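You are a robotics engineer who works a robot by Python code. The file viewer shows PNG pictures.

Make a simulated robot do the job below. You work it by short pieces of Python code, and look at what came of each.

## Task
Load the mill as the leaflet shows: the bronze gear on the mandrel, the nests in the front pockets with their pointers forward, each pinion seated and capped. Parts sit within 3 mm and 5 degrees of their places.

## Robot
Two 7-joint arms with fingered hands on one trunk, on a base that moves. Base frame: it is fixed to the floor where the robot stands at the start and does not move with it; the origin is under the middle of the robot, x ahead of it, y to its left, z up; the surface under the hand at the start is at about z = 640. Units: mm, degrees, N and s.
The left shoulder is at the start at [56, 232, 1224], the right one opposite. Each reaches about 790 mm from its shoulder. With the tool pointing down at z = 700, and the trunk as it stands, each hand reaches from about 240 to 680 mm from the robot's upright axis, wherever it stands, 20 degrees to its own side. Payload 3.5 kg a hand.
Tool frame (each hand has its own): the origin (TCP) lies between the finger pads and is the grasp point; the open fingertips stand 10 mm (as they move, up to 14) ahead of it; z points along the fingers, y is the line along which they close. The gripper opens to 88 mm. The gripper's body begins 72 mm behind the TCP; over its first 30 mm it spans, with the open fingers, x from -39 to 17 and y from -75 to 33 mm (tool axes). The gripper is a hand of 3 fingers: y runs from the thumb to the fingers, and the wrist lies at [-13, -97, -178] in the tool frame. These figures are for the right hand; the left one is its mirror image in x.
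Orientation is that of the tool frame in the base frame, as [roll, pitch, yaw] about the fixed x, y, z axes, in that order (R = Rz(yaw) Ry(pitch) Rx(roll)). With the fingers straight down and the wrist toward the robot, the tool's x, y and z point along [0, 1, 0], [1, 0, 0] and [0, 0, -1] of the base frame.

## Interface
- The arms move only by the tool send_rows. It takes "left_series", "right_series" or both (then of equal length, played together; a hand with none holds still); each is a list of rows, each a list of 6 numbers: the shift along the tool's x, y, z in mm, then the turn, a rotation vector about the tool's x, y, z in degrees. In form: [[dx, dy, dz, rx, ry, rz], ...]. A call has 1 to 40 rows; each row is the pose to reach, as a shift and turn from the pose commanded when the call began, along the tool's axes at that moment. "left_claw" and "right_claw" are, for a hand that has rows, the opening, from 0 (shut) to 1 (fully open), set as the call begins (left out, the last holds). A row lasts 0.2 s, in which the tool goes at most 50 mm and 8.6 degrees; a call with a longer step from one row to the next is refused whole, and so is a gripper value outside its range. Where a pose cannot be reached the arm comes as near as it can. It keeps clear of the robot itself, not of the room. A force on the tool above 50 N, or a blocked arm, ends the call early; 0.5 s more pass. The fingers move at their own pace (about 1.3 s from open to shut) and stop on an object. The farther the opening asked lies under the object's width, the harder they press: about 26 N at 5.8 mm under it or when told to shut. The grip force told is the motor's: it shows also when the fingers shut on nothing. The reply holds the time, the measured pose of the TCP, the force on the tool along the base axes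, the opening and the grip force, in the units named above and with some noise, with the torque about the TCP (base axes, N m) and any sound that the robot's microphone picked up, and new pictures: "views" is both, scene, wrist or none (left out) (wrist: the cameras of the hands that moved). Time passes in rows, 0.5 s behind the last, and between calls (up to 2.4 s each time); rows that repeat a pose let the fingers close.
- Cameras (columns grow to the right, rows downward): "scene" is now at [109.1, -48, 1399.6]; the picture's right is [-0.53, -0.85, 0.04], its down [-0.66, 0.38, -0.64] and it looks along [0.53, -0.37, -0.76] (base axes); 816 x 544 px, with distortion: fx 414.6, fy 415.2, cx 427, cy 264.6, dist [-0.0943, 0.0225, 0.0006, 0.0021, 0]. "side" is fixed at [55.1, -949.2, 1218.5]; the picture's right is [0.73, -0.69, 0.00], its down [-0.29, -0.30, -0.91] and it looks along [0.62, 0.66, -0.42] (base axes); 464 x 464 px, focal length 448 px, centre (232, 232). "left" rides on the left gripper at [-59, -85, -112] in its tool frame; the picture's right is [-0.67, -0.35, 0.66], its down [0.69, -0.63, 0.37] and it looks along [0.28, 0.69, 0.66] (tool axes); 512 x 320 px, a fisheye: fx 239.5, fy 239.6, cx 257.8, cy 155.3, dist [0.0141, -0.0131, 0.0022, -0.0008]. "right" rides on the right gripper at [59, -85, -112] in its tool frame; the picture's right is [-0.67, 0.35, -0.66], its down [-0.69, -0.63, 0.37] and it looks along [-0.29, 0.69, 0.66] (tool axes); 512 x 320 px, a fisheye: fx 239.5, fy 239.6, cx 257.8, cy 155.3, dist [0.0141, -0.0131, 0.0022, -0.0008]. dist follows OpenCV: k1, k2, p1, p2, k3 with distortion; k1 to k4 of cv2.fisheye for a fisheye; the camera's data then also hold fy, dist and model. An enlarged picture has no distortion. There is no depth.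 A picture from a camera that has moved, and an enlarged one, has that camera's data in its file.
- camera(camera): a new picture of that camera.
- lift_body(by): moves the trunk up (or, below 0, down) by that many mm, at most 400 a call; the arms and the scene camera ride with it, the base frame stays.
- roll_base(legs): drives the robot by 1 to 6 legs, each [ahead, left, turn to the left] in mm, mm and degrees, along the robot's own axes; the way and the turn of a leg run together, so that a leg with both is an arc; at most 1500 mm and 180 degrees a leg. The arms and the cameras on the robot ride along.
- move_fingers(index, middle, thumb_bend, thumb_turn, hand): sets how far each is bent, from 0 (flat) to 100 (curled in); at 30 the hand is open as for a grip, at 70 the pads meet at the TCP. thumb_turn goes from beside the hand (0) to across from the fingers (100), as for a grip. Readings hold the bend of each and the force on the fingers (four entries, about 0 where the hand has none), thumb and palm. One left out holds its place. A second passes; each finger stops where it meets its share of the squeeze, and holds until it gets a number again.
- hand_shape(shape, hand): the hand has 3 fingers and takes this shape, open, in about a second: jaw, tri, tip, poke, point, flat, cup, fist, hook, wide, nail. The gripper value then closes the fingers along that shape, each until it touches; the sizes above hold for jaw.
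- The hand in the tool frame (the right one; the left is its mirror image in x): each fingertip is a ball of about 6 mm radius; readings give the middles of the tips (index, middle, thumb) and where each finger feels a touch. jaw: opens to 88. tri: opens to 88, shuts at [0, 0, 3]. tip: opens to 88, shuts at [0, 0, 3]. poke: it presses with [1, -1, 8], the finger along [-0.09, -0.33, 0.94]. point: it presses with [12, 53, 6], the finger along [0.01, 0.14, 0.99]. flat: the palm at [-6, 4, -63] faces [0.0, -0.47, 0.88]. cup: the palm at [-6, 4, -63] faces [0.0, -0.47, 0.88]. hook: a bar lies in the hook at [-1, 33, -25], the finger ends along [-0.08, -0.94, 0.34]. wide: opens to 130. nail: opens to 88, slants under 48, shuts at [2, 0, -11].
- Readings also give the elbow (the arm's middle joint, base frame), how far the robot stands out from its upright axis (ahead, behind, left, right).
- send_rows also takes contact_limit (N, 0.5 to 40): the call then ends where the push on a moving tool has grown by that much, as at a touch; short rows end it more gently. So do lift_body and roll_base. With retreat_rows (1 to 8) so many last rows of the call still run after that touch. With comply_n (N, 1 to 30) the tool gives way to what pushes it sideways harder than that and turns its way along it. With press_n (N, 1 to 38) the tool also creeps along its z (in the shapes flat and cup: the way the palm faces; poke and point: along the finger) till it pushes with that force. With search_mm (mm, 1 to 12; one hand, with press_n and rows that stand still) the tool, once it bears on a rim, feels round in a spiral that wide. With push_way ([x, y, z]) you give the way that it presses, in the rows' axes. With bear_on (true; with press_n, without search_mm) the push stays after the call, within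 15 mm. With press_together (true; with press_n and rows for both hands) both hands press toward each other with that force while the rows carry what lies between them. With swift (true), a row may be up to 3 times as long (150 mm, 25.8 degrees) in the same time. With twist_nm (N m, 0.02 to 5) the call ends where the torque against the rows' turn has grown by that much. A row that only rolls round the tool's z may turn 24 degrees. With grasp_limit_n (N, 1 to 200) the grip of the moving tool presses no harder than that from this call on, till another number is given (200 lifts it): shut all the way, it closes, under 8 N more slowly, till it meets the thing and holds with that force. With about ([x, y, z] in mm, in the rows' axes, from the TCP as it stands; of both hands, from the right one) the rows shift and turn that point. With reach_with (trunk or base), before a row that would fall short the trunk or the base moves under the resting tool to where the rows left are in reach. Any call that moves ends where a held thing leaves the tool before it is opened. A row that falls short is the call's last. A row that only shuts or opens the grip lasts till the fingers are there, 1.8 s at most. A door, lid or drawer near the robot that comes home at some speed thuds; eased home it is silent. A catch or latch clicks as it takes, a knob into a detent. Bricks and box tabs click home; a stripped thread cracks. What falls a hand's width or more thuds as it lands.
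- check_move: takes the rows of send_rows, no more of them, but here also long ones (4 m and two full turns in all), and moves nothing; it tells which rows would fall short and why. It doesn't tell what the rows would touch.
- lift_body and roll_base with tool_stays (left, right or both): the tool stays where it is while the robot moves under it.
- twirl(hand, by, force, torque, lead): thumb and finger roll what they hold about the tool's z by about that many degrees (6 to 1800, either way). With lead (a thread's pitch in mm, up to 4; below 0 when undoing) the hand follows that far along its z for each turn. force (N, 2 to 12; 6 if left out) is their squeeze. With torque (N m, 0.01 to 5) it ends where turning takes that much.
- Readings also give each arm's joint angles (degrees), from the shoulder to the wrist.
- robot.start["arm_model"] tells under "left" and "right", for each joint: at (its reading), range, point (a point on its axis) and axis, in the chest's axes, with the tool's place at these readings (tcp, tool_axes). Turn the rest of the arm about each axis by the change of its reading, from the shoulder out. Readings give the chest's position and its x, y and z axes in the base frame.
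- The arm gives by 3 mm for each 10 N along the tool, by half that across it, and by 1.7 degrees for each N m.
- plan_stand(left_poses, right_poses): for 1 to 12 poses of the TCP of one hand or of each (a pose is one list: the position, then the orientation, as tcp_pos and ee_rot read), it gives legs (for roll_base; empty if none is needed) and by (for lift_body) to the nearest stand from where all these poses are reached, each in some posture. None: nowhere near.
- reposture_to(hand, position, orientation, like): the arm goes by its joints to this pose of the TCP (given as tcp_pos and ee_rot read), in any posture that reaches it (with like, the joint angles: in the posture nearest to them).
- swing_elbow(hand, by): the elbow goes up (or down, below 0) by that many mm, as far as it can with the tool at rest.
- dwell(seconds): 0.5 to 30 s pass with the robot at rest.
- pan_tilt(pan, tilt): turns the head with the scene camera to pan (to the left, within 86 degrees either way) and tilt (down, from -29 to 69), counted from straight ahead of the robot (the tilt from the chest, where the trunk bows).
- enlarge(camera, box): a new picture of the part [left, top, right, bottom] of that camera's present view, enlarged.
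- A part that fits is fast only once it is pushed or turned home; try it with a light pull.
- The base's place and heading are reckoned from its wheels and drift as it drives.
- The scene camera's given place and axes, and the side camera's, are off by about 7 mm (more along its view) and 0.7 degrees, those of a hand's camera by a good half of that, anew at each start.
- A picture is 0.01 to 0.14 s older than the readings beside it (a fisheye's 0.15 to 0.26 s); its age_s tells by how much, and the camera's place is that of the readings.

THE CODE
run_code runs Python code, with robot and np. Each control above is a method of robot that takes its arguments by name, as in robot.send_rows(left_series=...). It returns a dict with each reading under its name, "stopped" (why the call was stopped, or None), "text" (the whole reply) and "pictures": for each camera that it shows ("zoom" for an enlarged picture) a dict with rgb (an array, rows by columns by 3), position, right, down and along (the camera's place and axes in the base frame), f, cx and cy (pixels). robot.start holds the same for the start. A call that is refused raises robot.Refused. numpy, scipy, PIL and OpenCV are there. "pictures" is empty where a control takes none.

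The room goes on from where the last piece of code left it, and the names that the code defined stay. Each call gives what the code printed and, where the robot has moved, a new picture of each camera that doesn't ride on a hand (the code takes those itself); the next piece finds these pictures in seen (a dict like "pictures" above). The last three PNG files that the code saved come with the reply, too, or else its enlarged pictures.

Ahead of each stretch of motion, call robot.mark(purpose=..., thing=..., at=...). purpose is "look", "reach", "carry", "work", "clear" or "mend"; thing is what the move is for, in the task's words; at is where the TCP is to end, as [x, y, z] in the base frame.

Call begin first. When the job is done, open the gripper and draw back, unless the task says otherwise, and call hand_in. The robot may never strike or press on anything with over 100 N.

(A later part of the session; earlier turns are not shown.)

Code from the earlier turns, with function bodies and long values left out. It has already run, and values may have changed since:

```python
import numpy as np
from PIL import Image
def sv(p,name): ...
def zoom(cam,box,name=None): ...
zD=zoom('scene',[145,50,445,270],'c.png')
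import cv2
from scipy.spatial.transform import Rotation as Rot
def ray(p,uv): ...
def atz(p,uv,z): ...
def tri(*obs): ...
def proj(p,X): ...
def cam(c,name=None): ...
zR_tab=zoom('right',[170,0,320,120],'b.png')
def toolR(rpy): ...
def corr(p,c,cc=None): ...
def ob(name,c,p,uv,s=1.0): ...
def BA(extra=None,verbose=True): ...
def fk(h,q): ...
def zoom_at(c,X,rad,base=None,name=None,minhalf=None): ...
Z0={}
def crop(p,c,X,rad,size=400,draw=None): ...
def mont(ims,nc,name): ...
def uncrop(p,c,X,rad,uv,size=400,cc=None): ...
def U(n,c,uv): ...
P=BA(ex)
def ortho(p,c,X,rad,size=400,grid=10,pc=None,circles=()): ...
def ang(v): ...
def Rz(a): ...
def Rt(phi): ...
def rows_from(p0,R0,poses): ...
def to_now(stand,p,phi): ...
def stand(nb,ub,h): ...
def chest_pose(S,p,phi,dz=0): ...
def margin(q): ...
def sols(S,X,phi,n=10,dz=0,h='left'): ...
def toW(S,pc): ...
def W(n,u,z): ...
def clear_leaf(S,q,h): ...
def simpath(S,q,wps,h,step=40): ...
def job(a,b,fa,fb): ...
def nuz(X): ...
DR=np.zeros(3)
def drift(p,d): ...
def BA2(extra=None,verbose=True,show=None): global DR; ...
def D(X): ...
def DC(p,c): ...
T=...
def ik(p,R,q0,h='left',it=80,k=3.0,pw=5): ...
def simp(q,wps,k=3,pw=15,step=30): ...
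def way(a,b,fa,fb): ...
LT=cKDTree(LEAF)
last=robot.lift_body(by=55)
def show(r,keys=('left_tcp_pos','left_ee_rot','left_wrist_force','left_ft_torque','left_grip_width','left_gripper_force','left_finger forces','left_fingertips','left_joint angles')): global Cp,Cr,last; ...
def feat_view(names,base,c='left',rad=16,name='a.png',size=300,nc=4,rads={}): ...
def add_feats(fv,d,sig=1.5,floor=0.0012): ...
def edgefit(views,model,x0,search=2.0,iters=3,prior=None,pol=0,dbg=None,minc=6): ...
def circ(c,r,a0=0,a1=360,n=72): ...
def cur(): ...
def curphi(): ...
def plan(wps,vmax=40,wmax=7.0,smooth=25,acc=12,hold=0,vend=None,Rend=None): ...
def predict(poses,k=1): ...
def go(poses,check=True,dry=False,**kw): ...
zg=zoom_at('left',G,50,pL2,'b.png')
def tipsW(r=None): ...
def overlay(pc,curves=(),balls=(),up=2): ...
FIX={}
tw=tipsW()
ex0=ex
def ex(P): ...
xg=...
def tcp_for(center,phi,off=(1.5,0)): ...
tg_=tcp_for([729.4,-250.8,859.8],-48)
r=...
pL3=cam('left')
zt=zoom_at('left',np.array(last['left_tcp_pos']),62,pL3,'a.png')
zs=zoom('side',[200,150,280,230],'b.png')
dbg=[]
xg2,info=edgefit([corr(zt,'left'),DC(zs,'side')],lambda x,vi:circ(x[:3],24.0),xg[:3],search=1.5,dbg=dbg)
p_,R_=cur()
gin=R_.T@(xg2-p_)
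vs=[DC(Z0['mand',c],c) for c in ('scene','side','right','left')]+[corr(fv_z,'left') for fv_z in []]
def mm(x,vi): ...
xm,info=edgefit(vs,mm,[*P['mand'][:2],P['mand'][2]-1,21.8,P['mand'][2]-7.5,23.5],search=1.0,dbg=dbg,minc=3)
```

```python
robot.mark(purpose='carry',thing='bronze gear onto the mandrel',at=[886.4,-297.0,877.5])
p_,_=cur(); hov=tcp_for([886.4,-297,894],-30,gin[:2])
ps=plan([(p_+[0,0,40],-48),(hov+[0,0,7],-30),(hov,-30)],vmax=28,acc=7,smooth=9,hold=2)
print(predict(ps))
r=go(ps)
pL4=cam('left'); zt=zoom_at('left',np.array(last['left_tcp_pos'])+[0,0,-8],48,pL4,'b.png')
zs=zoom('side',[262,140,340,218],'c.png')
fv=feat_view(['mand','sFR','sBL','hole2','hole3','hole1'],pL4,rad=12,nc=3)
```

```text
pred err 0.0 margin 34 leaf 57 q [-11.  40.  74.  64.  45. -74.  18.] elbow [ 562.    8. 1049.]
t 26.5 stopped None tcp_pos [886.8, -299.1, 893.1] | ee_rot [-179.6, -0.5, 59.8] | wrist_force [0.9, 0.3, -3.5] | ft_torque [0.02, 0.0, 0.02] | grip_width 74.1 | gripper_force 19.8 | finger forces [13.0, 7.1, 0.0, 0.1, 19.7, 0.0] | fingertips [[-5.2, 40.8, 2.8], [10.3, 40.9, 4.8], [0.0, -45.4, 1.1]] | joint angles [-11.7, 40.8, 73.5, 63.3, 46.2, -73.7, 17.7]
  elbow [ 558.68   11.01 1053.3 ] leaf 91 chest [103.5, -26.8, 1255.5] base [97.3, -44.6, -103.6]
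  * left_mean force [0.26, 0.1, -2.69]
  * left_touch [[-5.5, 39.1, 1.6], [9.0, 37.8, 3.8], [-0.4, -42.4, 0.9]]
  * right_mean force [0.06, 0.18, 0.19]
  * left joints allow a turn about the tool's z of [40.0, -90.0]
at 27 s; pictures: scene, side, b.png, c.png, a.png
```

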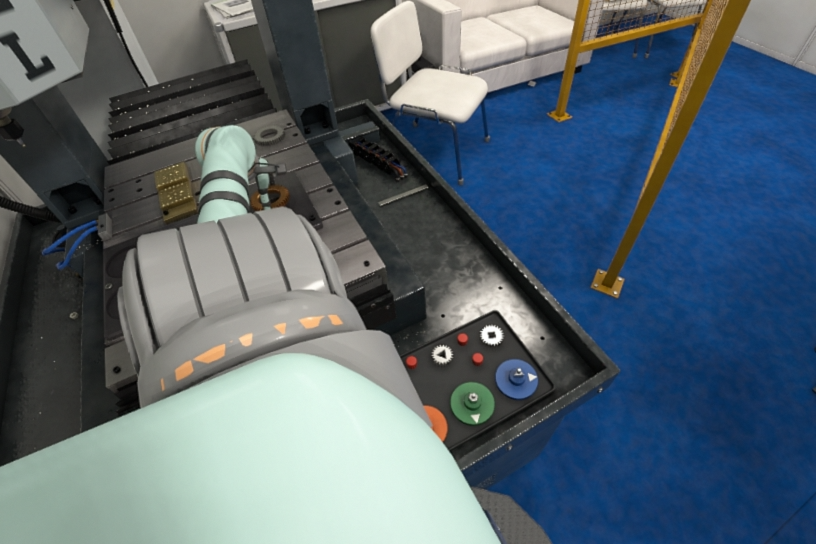

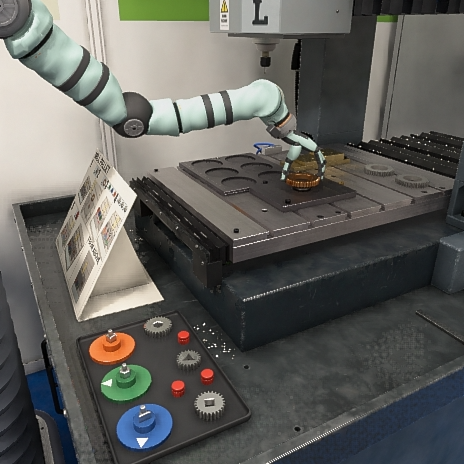

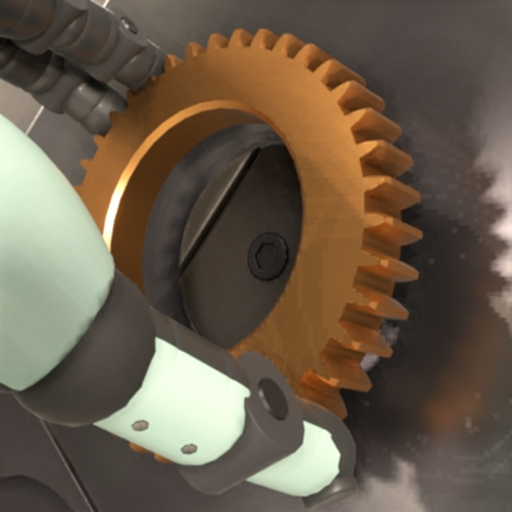

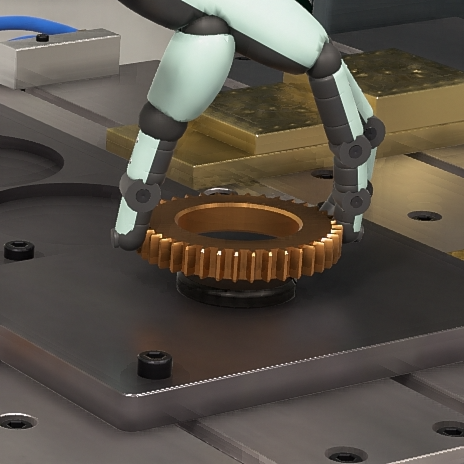

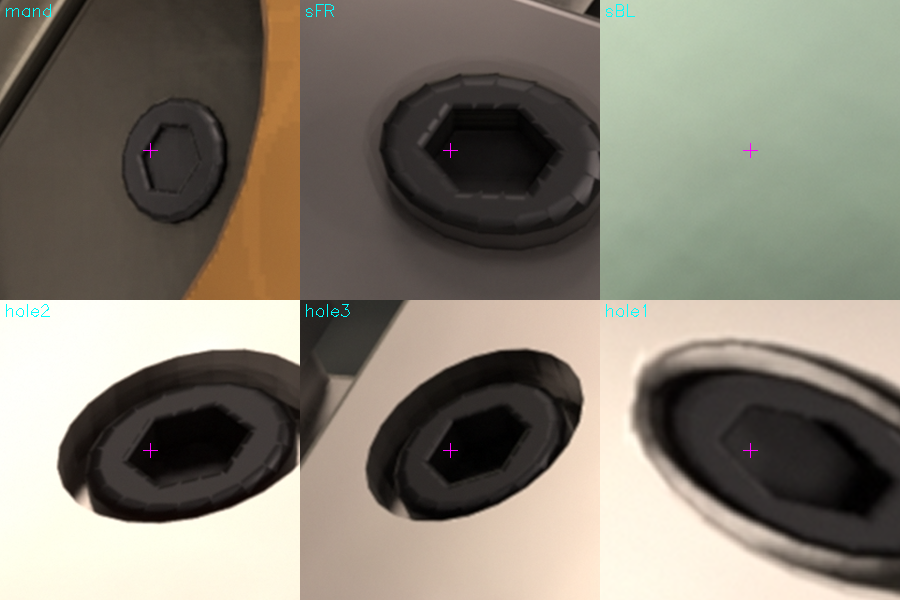

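```python
add_feats(fv,dict(mand=(171,158),sFR=(490,151),hole2=(184,435),hole3=(474,435)))
BA2(ex,show=['Opin','hexp','mand','sT','sP','sFR','hole1'])
def tilted(x,pts): # x: centre xyz, rotvec x,y (deg)
    R=Rot.from_rotvec(np.radians([x[3],x[4],0])).as_matrix(); return pts[0]@R.T+x[:3],pts[1]@R.T
def cat(*L): return np.concatenate([a[0] for a in L]),np.concatenate([a[1] for a in L])
vs=[corr(zt,'left'),DC(zs,'side')]
p_,R_=cur(); g0=p_+R_@gin+[0,0,1]
def gm(x,vi):
    a=ang(vs[vi]['position']-x[:3])
    if vi==0: return tilted(x,cat(circ([0,0,0],x[5],a-20,a+200,50),circ([0,0,-x[6]],24,a+100,a+200,25),circ([0,0,-x[7]],24,a+115,a+200,20)))
    return tilted(x,cat(circ([0,0,0],x[5]),circ([0,0,-x[6]],24,a+110,a+250,25)))
dbg=[]
xg3,info=edgefit(vs,gm,[*g0,0,0,25.2,1.3,11],search=1.0,dbg=dbg,prior=lambda x:np.array([(x[5]-25.2)/.2,(x[6]-1.3)/.2,(x[7]-11)/1]),iters=5); print(xg3,info,'in hand',R_.T@(xg3[:3]-p_))
mont(dbg,2,'a.png')
```

```text
scene [ 3.31  4.2  13.78 -0.53  0.33 -0.26] [1.48 2.03 0.61 0.12 0.11 0.06]
side [ 2.93  1.92 -0.37  0.03  0.13 -0.14] [1.43 1.84 1.43 0.1  0.09 0.11]
left [ 1.39 -0.1  -0.65 -0.05 -0.31  0.24] [0.46 0.47 0.67 0.06 0.08 0.05]
right [ 4.64  1.11  3.79 -0.19  0.26  0.02] [1.42 1.14 0.81 0.12 0.14 0.08]
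drift [ 0.3  -0.7   2.09] [0.69 0.63 0.08]
Opin [ 379.4 -274.2  688.8] [0.6 0.5 1. ]
hexp [ 481.3 -279.4  656.4] [0.8 0.6 0.9]
mand [ 884.5 -298.   872.4] [0.9 0.5 1. ]
sT [ 628.5 -356.7  854. ] [0.6 0.4 0.7]
sP [ 859.9 -204.2  865.6] [1.6 0.5 1.1]
sFR [ 792.7 -340.8  871.4] [0.5 0.5 0.7]
hole1 [ 748.9 -314.5  849.1] [0.7 0.5 0.7]
rms 0.6673660611162489 [('Btip', 'scene', array([-0.2, -2.5])), ('hole2', 'left', array([ 0.6, -4.2])), ('hole3', 'left', array([ 0.1, -3.4])), ('sFR', 'left', array([ 1.4, -3.5]))]
[ 886.59 -298.38  893.5     0.09    0.25   24.73    1.67   11.3 ] (194, 141, 0.109) in hand [ 0.52 -0.54 -0.39]
at 27 s; pictures: a.png
```

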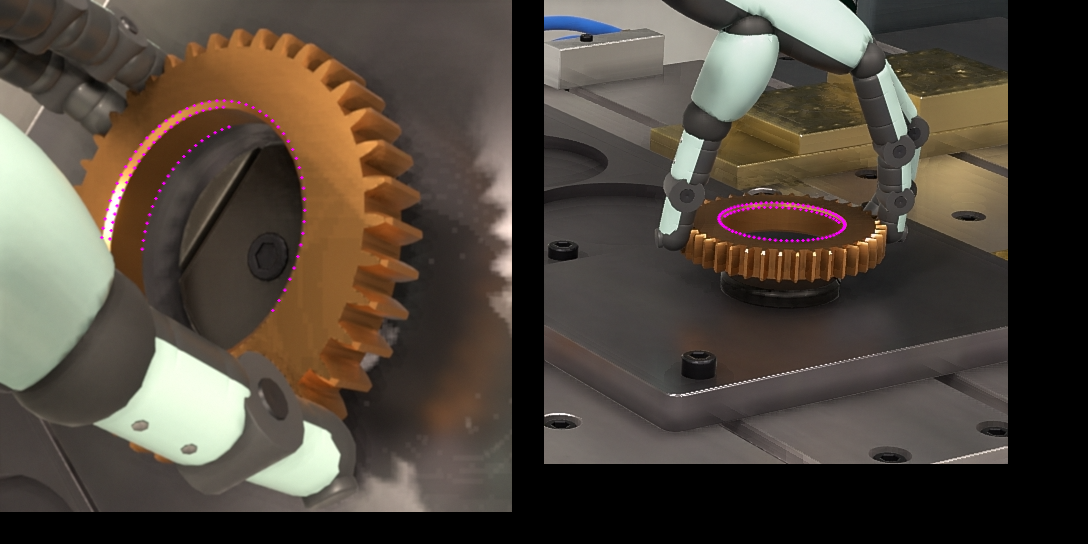

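```python
zms=Z0['mand','side']
Image.fromarray(crop(zms,'side',np.linalg.inv(Rz(DR[2]))@(P['mand']-[DR[0],DR[1],0]),28,800)).save('a.png')
vs=[corr(zt,'left'),DC(zms,'side')]
dbg=[]
def m2(x,vi):
    a=ang(vs[vi]['position']-x[:3])
    if vi==0: return circ(x[:3],x[3],n=40)
    return cat(circ(x[:3],x[3],a+90,a+270,20),circ(x[:3]-[0,0,1],x[3],a-90,a+90,20))
xm,info=edgefit(vs,m2,[*P['mand'][:2],P['mand'][2]-.3,4.9],search=1.0,dbg=dbg,minc=3); print(xm,info)
print(tri((vs[0],(267.5,256.5)),(vs[1],(238,208))))
print('gear-mand',xg3[:2]-xm[:2])
mont(dbg,2,'b.png')
Image.fromarray(overlay(DC(zs,'side'),[circ([*xm[:2],865],23.6)[0],circ(xg3[:3],40.3)[0]])).save('c.png')
```

```text
[ 884.16 -297.92  872.37    5.11] (65, 49, 0.101)
(array([ 884.26, -298.22,  872.94]), [0.65, 0.65])
gear-mand [ 2.43 -0.46]
at 27 s; pictures: a.png, b.png, c.png
```

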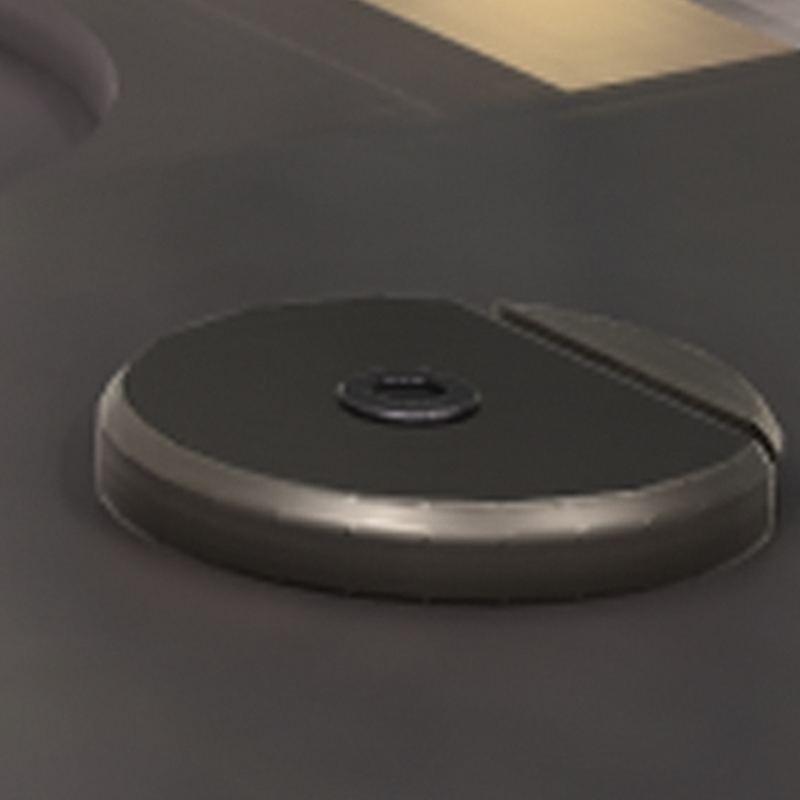

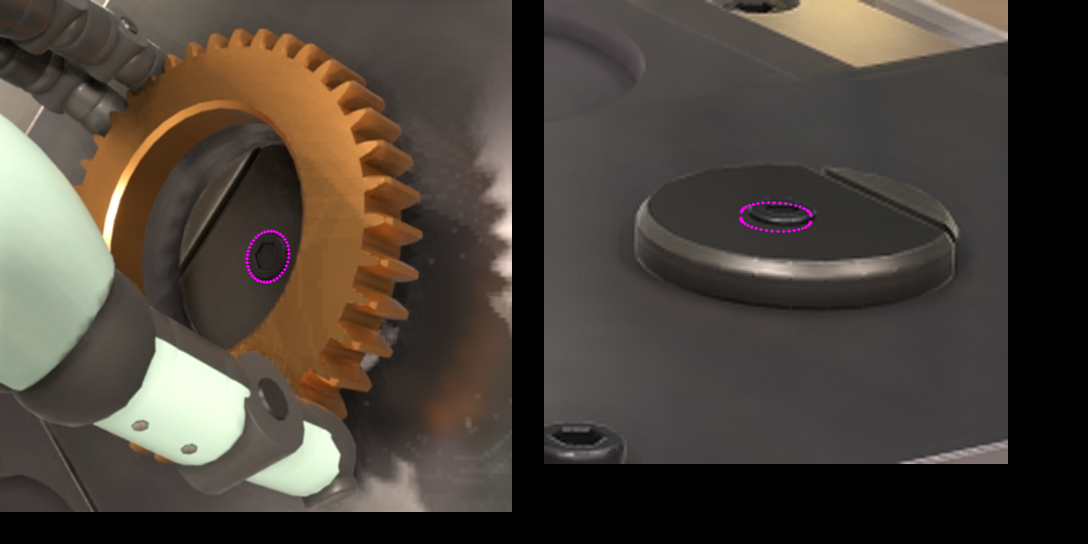

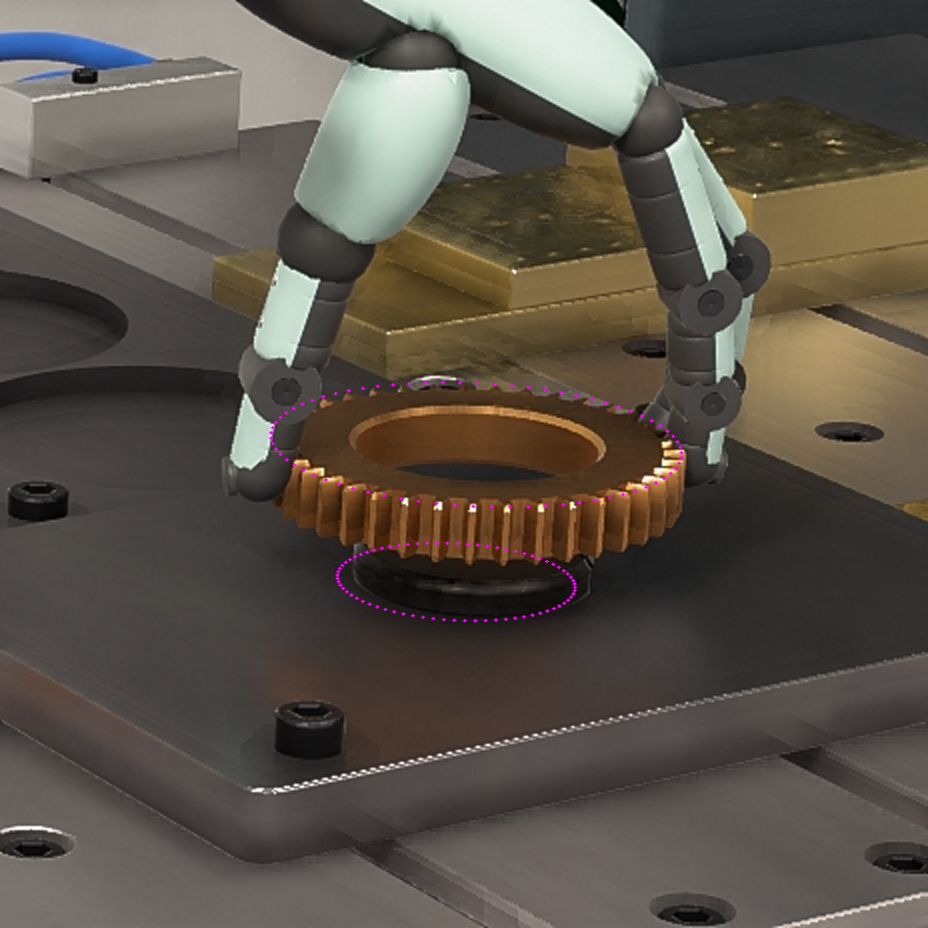

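```python
Xs=np.array([884.3,-298.0,872.4])
def anchor(pc,X,uv):
    # turn the camera slightly so that X falls on uv
    o,d=ray(pc,uv); e=(X-o)/np.linalg.norm(X-o); R=Rot.from_rotvec(np.cross(d,e)).as_matrix()
    q=dict(pc)
    for k in('right','down','along'): q[k]=R@pc[k]
    return q
va=[anchor(DC(Z0['mand','scene'],'scene'),Xs,(273+136,252.5)),anchor(DC(zms,'side'),Xs,(237,214.5)),anchor(DC(Z0['mand','right'],'right'),Xs,(266,254)),anchor(DC(Z0['mand','left'],'left'),Xs,(243,252)),anchor(corr(zt,'left'),Xs,(267.5,256.5))]
ims=[ortho(v,None,Xs-[0,0,z],30,size=480,grid=5,pc=v,circles=(22,24)) for v,z in zip(va+[va[1]],[1.2]*5+[7.5])]
mont(ims,3,'a.png')
```

```text
at 27 s; pictures: a.png
```

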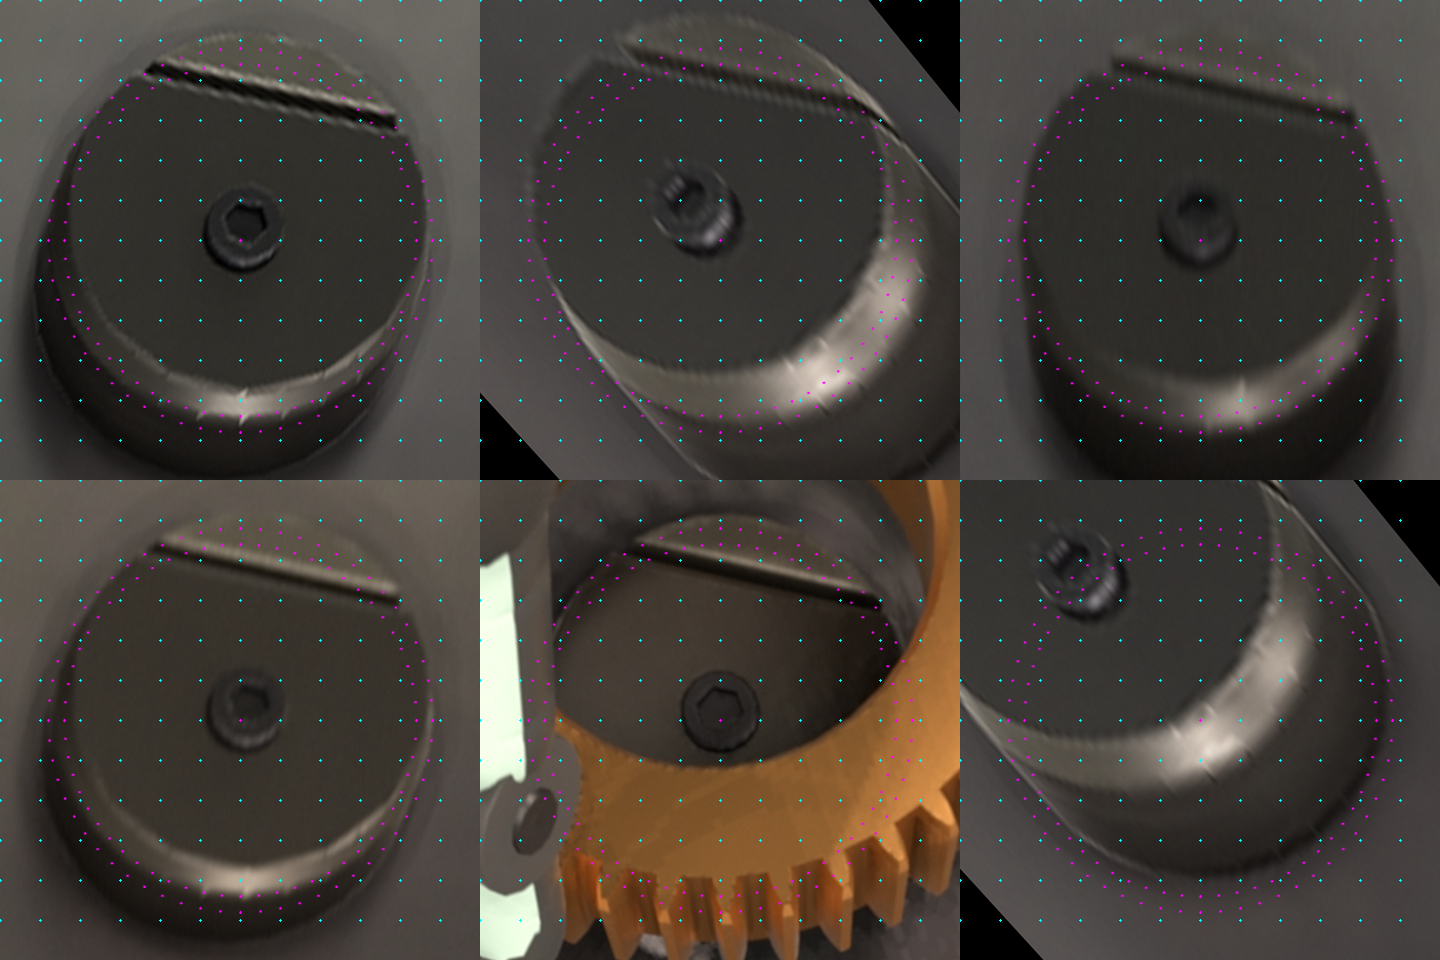

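```python
def rel(dl,hold=0):
    # world shifts (and optional yaw) relative to the commanded pose
    p0,R0=cur(); out=[]
    for d in dl:
        d=list(d)+[0]*(4-len(d)); out.append((p0+np.array(d[:3],float),Rz(d[3])@R0))
    return out+[out[-1]]*hold
d=np.array([0.6,-0.4])
r=go(rel([[*d,-4],[*d,-8]]+[[*d,-z] for z in np.arange(10,20.1,2)]),contact_limit=7)
pL5=cam('left'); zt=zoom_at('left',np.array(last['left_tcp_pos'])+[0,0,-8],48,pL5,'a.png')
zs=zoom('side',[270,155,335,215],'b.png')
```

```text
t 28.9 stopped stopped in row 8 (left hand): the force on the tool changed by as much as was asked; the commanded pose now lies on the row's line, as far along as the tool got tcp_pos [887.5, -298.7, 876.9] | ee_rot [-179.7, -0.4, 59.8] | wrist_force [0.8, -1.4, -0.8] | ft_torque [0.06, 0.02, -0.01] | grip_width 74.9 | gripper_force 20.1 | finger forces [13.7, 7.3, 0.1, 0.0, 18.6, 0.0] | fingertips [[-5.9, 40.7, 4.5], [8.9, 41.3, 4.9], [0.3, -47.6, 1.5]] | joint angles [-11.3, 40.8, 72.6, 60.3, 45.3, -70.1, 15.8]
  elbow [ 561.4     5.37 1054.3 ] leaf 91 chest [103.3, -27.0, 1255.5] base [97.3, -44.6, -103.6]
  * left_touch [[-5.4, 37.7, 2.2], [9.2, 37.2, 4.2], [-0.4, -43.0, -0.5]]
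  * left joints allow a turn about the tool's z of [40.0, -80.0]
  * stopped in row 8 (left hand) the force on the tool changed by as much as was asked; the commanded pose now lies on the row's line, as far along as the tool got
at 29 s; pictures: scene, side, a.png, b.png
```

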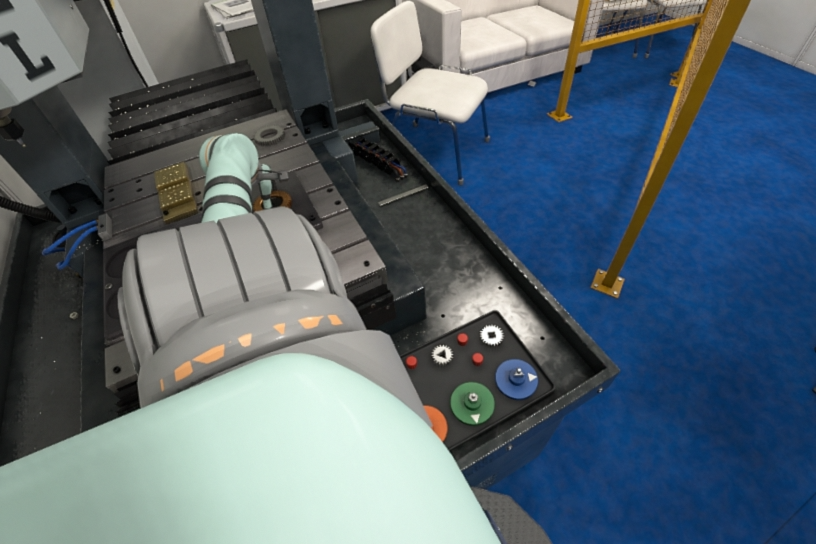

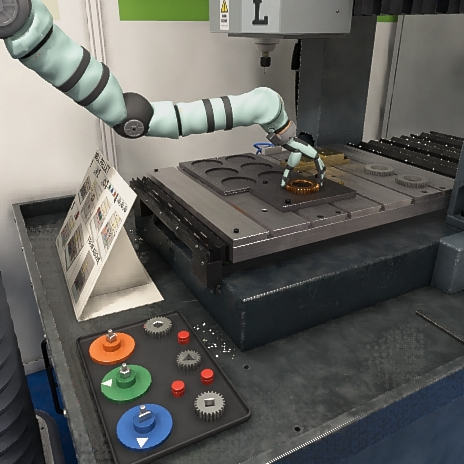

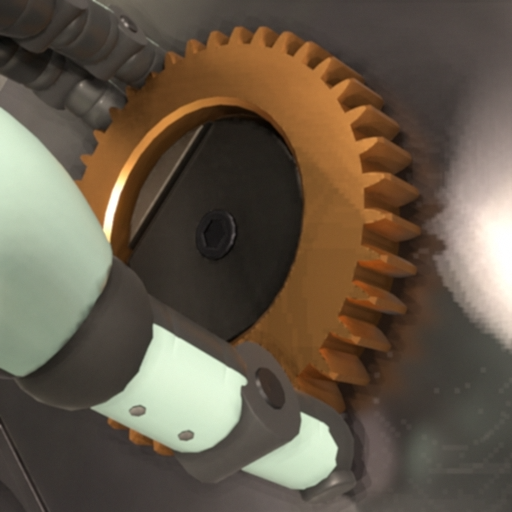

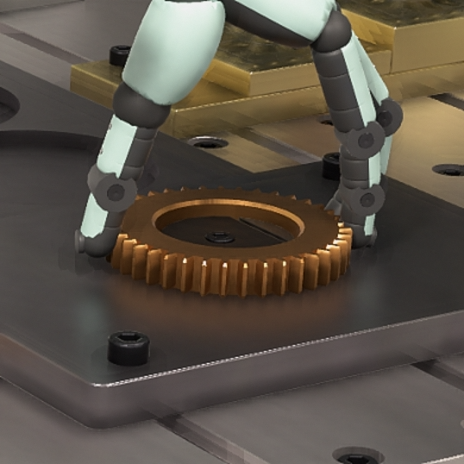

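```python
dbg=[]; PK={}
zp=P['sP'][2]-5.3
for n,X in (('pG',(807.5,-182,861)),('pO',(853.3,-2.3,861))):
    vs=[DC(Z0[n,c],c) for c in ('scene','side','left','right') if (n,c) in Z0]
    x,info=edgefit(vs,lambda x,vi:circ(x[:3],x[3]),[*D(X)[:2],zp,44.8],search=2.5,dbg=dbg,minc=2,iters=5); print(n,x,info); PK[n]=x
mont([cv2.resize(cv2.convertScaleAbs(d,alpha=1.8),(400,400),interpolation=cv2.INTER_AREA) for d in dbg],4,'a.png')
print('row heading',ang(PK['pO']-PK['pG'])-90,np.linalg.norm((PK['pO']-PK['pG'])[:2]),'holes',ang(P['hole3']-P['hole2']))
for n in 'OGB':
    c=P[n+'pin']; print(n,c,P[n+'tip'][2],ang(P[n+'tip']-c),ang(P[n+'tip']-(P[n+'b1']+P[n+'b2'])/2))
T.update(O=np.r_[P['Opin'][:2],667],G=np.r_[P['Gpin'][:2],667],B=np.r_[P['Bpin'][:2],667],pO=np.r_[PK['pO'][:2],876],pG=np.r_[PK['pG'][:2],876]); T['pB']=(T['pO']+T['pG'])/2; T['mand']=np.array([887,-298.7,877])
q0=np.array(last['left_joint angles'])
np.set_printoptions(precision=0,suppress=True,linewidth=160)
for a,b,d,fbs in (('O','pO',111.3,(10,25,40,55)),('B','pB',-64,(-45,-55,-65,-75,-85)),('G','pG',21.7,(-40,-25,-10))):
    for fb in fbs:
        q,r1,el=simp(q0,way(a,'mand',fb-d,-30)[::-1],pw=9,k=1); qa=q
        q,r2,el=simp(q,way(a,b,fb-d,fb),pw=9,k=1)
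        print(a,fb,r1[:3],qa,r2[:3],q,el)
np.set_printoptions(precision=2,suppress=True,linewidth=160)
```

```text
pG [ 816.09 -154.63  860.78   45.08] (274, 203, 0.106)
pO [856.01  28.06 859.32  45.28] (170, 63, 0.313)
row heading -12.324310759925723 187.0057878990335 holes -11.455221699295834
O [ 379.44 -274.17  688.8 ] 651.5258315945853 56.53192525563948 56.2140373128167
G [ 352.38 -376.41  688.79] 651.5036775807215 145.91633591627559 145.13916245101228
B [ 327.3  -478.62  688.79] 651.5414156249963 -128.5012751204134 -128.4089356572805
O 10 [ 0. 19. 15.] [-37.  -0.  11.  98.  47. -34. -33.] [ 0. 17. 24.] [-28.  18. 100.  78.  40. -77.  33.] [ 459.  116. 1020.]
O 25 [ 0. 18. 34.] [-38.  -3.   8. 100.  22. -29.  -3.] [ 0. 14. 41.] [-23.  20. 102.  79.  29. -83.  50.] [ 469.   94. 1012.]
O 40 [ 0. 15. 50.] [-38.  -8.   8. 100.  -2. -30.  26.] [ 0. 12. 53.] [-19.  23. 103.  77.  19. -90.  66.] [ 486.   74. 1010.]
O 55 [ 0. 12. 51.] [-37. -11.   6. 100. -22. -37.  57.] [ 0. 11. 44.] [-16.  27. 105.  73.  10. -96.  81.] [ 506.   55. 1015.]
B -45 [ 0.  5. 46.] [ 28. -11.  37.  47. -30. -97. 150.] [ 0.  5. 60.] [-35.  21.  88.  73.  82. -79. -18.] [ 470.  145. 1047.]
B -55 [ 0.  6. 46.] [ 23. -11.  30.  53. -29. -93. 141.] [ 0.  6. 62.] [-37.  24.  87.  68.  91. -82. -29.] [ 483.  150. 1059.]
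B -65 [ 0.  7. 47.] [ 18. -11.  24.  58. -28. -89. 131.] [ 0.  7. 62.] [-38.  28.  87.  61.  98. -87. -39.] [ 499.  150. 1071.]
B -75 [ 0.  8. 48.] [ 13. -10.  18.  63. -28. -85. 122.] [ 0.  9. 60.] [-39.  33.  86.  53. 105. -93. -49.] [ 518.  147. 1085.]
B -85 [ 0. 10. 48.] [  9.  -9.  14.  67. -27. -79. 112.] [ 0. 11. 55.] [-39.  38.  84.  43. 111. -99. -58.] [ 540.  140. 1102.]
G -40 [ 0. 13. 51.] [-21.  -8.   8.  93. -16. -46.  54.] [ 0. 14. 60.] [-29.  19.  80.  87.  68. -78.   3.] [ 466.  116. 1023.]
G -25 [ 0. 11. 50.] [-18.  -8.   6.  92. -25. -57.  78.] [ 0. 13. 62.] [-26.  17.  81.  92.  54. -79.  21.] [ 457.  102. 1010.]
G -10 [ 0.  9. 49.] [-15. -10.   6.  89. -27. -68.  97.] [ 0. 10. 59.] [-23.  16.  80.  95.  42. -83.  39.] [ 454.   86. 1001.]
at 29 s; pictures: a.png
```

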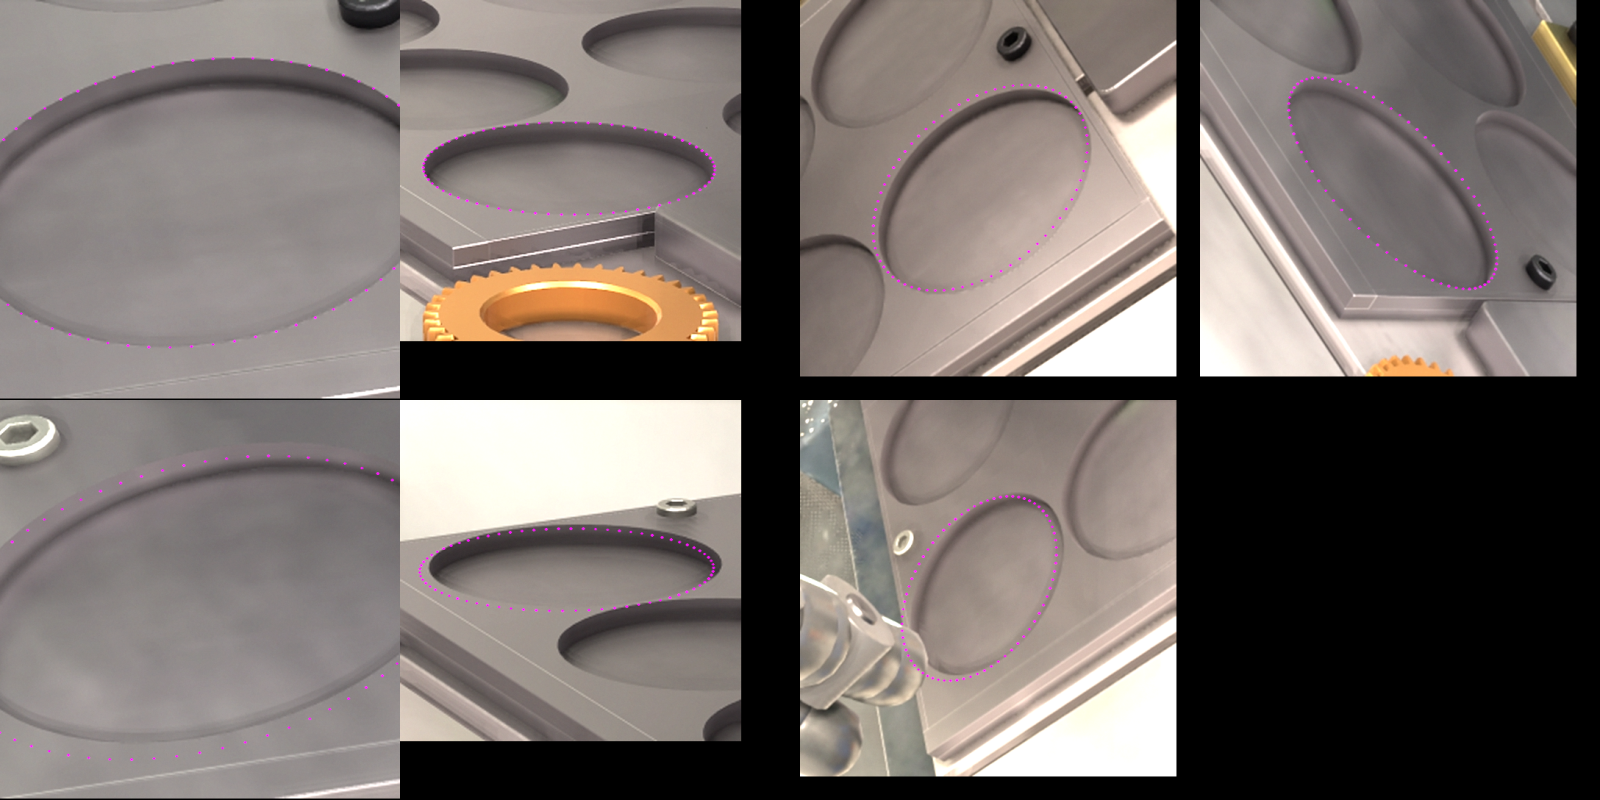

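```python
dbg=[]
vs=[DC(Z0['pO',c],c) for c in ('scene','side','left')]
x,info=edgefit(vs,lambda x,vi:circ(x[:3],45.05),[859.5,26.8,861.2],search=1.2,dbg=dbg,minc=2,iters=5); print(x,info); PK['pO']=x
mont([cv2.resize(cv2.convertScaleAbs(d,alpha=1.8),(400,400),interpolation=cv2.INTER_AREA) for d in dbg],3,'a.png')
print('row heading',ang(PK['pO'][:2]-PK['pG'][:2])-90,np.linalg.norm(PK['pO'][:2]-PK['pG'][:2]))
S0d=DC(robot.start['pictures']['scene'],'scene'); D0d=DC(robot.start['pictures']['side'],'side')
for nm,a,b in (('table corner',(433,208),(232,241)),('base corner top',(466,241),(243,301)),('base corner foot',(462,274),(243,350)),('bracket',(436,232),(208,263))):
    X,e=tri((S0d,a),(D0d,b)); print(nm,nuz(X),e)
print(nuz(P['sT']),nuz(P['Opin']),nuz(P['hexp']),nuz(P['cap1']),nuz(P['sqp']),nuz(PK['pO'][:3]),nuz(PK['pG'][:3]))
```

```text
[858.75  27.17 860.33] (185, 108, 0.167)
row heading -13.2060048749332 186.74262164872977
table corner [ 668.28 -233.93  847.34] [1.83, 1.83]
base corner top [ 650.6  -306.08  757.62] [0.58, 0.58]
base corner foot [ 649.36 -310.24  647.79] [1.24, 1.24]
bracket [ 624.48 -230.03  815.97] [9.51, 9.51]
[ 691.98 -208.37  853.97] [ 430.81 -183.16  688.8 ] [ 531.3  -165.69  656.36] [ 562.33 -224.87  659.44] [ 532.83 -406.05  656.36] [831.33 216.99 860.33] [830.06  30.26 860.78]
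at 29 s; pictures: a.png
```

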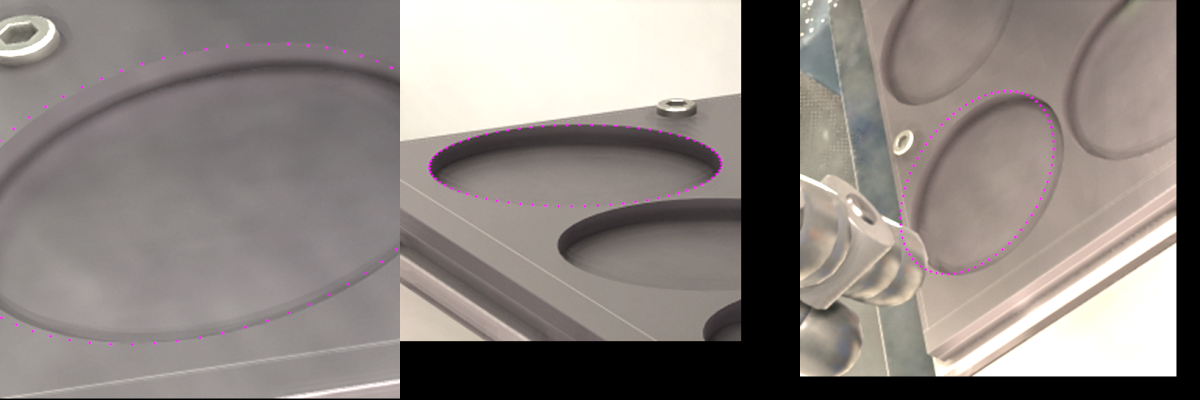

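```python
for a,b in (((709,476),(105,438)),((739,490),(111,490)),((584,500),(7,300))):
    X,e=tri((DC(zD,'scene'),a),(DC(zR_tab,'right'),b)); print('bracket screw',nuz(X),e)
BOX=[((668,-234,600),(1300,330,850)),((605,-240,730),(668,330,848)),((649,-310,600),(1300,400,758)),((768,-20,850),(1020,275,862)),((826,-170,850),(1040,-20,878))]
def clear_mill(p,R,held=0,below=0):
    pts=[(p+R@[0,58,3],8),(p+R@[0,-52,3],8),(p+R@[0,50,-40],15),(p+R@[0,-40,-50],18),(p+R@[0,15,-75],30),(p+R@[-59,-85,-112],30),(p+R@[13,-97,-178],55),(p+R@[5,-50,-120],45)]
    if held: pts+=[(p+R@[held*np.cos(t),held*np.sin(t),below],1) for t in np.linspace(0,6.28,12)]
    m=1e9
    for X,r in pts:
        x=nuz(X)
        for lo,hi in BOX: m=min(m,np.linalg.norm(np.maximum(0,np.maximum(np.array(lo)-x,x-np.array(hi))))-r)
        m=min(m,LT.query(X)[0]-r)
    return m
def clr(ps,held=0,below=0): return np.array([clear_mill(p,R,held,below) for p,R in ps]).round()
robot.mark(purpose='clear',thing='bronze gear',at=[887.5,-298.7,905.0])
r=robot.send_rows(left_series=[[0]*6],left_claw=1.0); show(r)
r=go(rel([[0,0,5],[0,0,15],[-3,0,26],[-8,0,33]]))
pL6=cam('left'); zt=zoom_at('left',[887,-298.7,875],55,pL6,'a.png')
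```

```text
bracket screw [ 615.68 -184.38  824.51] [0.1, 0.1]
bracket screw [ 614.79 -210.65  801.14] [0.27, 0.27]
bracket screw [615.09 -83.36 824.45] [0.38, 0.38]
t 34.0 stopped None tcp_pos [887.6, -298.2, 877.2] | ee_rot [-179.8, -0.4, 59.8] | wrist_force [0.8, 1.3, -0.1] | ft_torque [-0.02, -0.05, -0.01] | grip_width 83.1 | gripper_force 0.1 | finger forces [0.0, 0.0, 0.1, 0.1, 0.1, 0.1] | fingertips [[-5.0, 49.4, 2.5], [8.0, 50.1, 5.0], [0.2, -51.1, 1.1]] | joint angles [-11.4, 40.6, 72.6, 60.4, 45.3, -69.9, 15.8]
  elbow [ 560.45    5.46 1050.6 ] leaf 90 chest [102.9, -28.8, 1255.6] base [97.3, -44.6, -103.6]
  * left_mean force [0.16, -0.25, 0.01]
  * right_mean force [0.07, -0.01, -0.11]
  * left joints allow a turn about the tool's z of [40.0, -80.0]
t 35.8 stopped None tcp_pos [878.7, -297.9, 909.4] | ee_rot [-179.8, -0.4, 59.7] | wrist_force [0.6, 0.0, 0.2] | ft_torque [0.02, 0.0, 0.0] | grip_width 83.1 | gripper_force 0.0 | finger forces [0.0, 0.0, 0.0, 0.0, 0.0, 0.0] | fingertips [[-5.0, 49.4, 2.5], [8.0, 50.1, 5.0], [0.2, -51.1, 1.1]] | joint angles [-12.4, 39.7, 74.0, 68.6, 47.4, -78.4, 21.0]
  elbow [ 557.6    13.02 1050.1 ] leaf 88 chest [102.9, -28.8, 1255.6] base [97.3, -44.6, -103.6]
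  * left joints allow a turn about the tool's z of [50.0, -90.0]
at 36 s; pictures: scene, side, a.png
```

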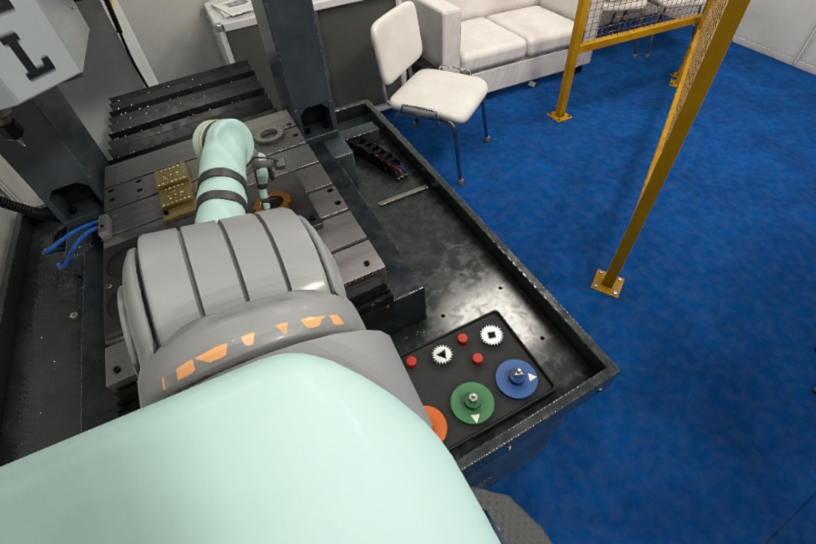

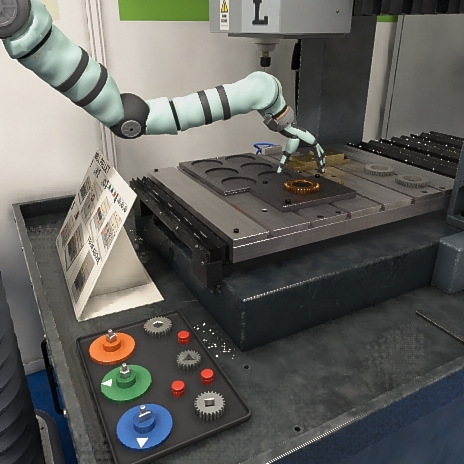

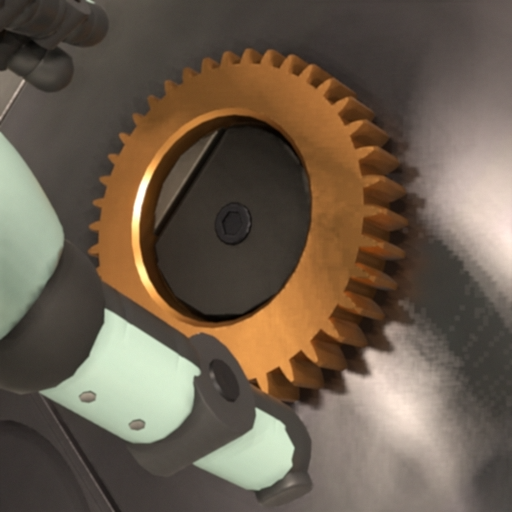

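```python
robot.mark(purpose='reach',thing='orange nest',at=[float(x) for x in tcp_for(T['O'],-76)])
hov=tcp_for(T['O'],-76)+[0,0,42]
ps=plan([(W(760,-215,925),-42),(W(590,-315,895),-56),(W(470,-250,760),-71),(hov,-76)],smooth=30,hold=2)
print(len(ps),predict(ps)); print(clr(ps))
go(ps,dry=True)
```

```text
23 pred err 0.0 margin 14 leaf 46 q [-43.  -8.   7. 111.   9. -37.  16.] elbow [ 296.  143. 1019.]
[21. 22. 24. 27. 40. 60. 61. 56. 53. 47. 52. 66. 80. 71. 74. 90. 83. 74. 68. 65. 64. 64. 64.]
23 rows; every row is in reach pred err 0.0 margin 14 leaf 46 q [-43.  -8.   7. 111.   9. -37.  16.] elbow [ 296.  143. 1019.]
at 36 s; pictures: scene, side
```

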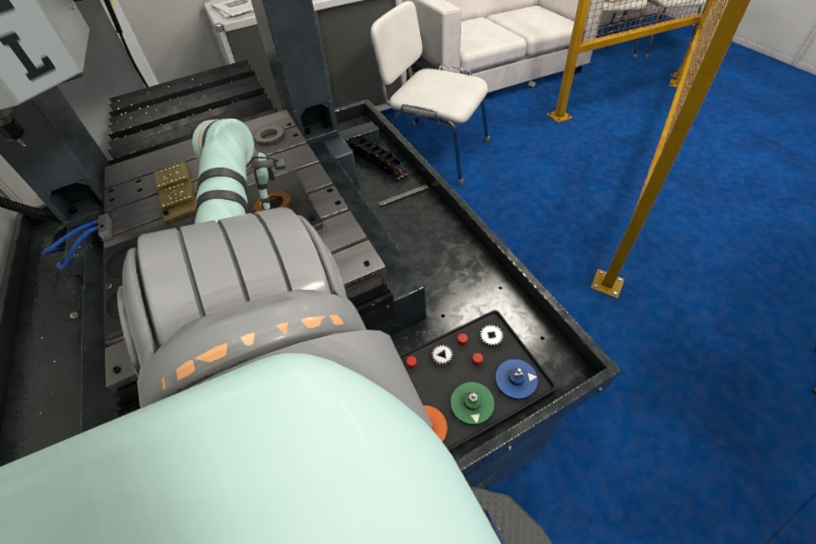

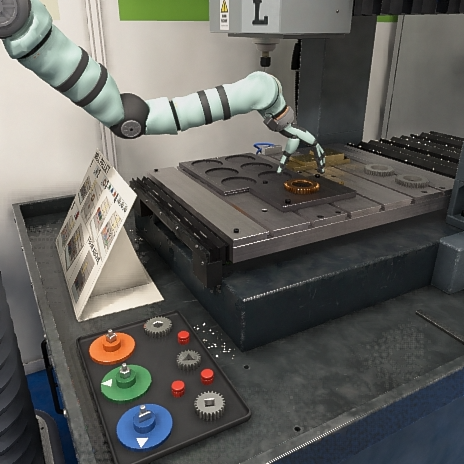

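```python
r=go(ps,left_claw=0.6)
pL7=cam('left','b.png'); zt=zoom_at('left',[*T['O'][:2],662],50,pL7,'c.png')
fv=feat_view(['Opin','Otip','Ob1','Ob2','Gpin','Gtip','Bpin','Btip','hex0','hex3','tri0','tri2','sq0','sq2'],pL7,rad=12,nc=5,size=260)
```

```text
t 41.3 stopped None tcp_pos [379.2, -277.8, 709.9] | ee_rot [179.8, 0.2, 14.4] | wrist_force [0.1, -0.1, -0.5] | ft_torque [-0.01, -0.01, 0.03] | grip_width 52.3 | gripper_force 0.2 | finger forces [0.0, 0.1, 0.0, 0.0, 0.0, 0.0] | fingertips [[-4.4, 31.3, 4.1], [9.1, 33.4, 3.3], [0.2, -33.3, 2.1]] | joint angles [-42.1, 12.8, -7.3, 110.6, -7.7, -41.0, 56.1]
  elbow [ 392.67  156.51 1029.5 ] leaf 60 chest [100.8, -25.2, 1256.7] base [97.3, -44.6, -103.6]
  * left_mean force [-0.04, 0.0, 0.28]
  * right_mean force [-0.05, 0.0, 0.15]
  * left joints allow a turn about the tool's z of [300.0, -20.0]
at 41 s; pictures: scene, side, b.png, c.png, a.png
```

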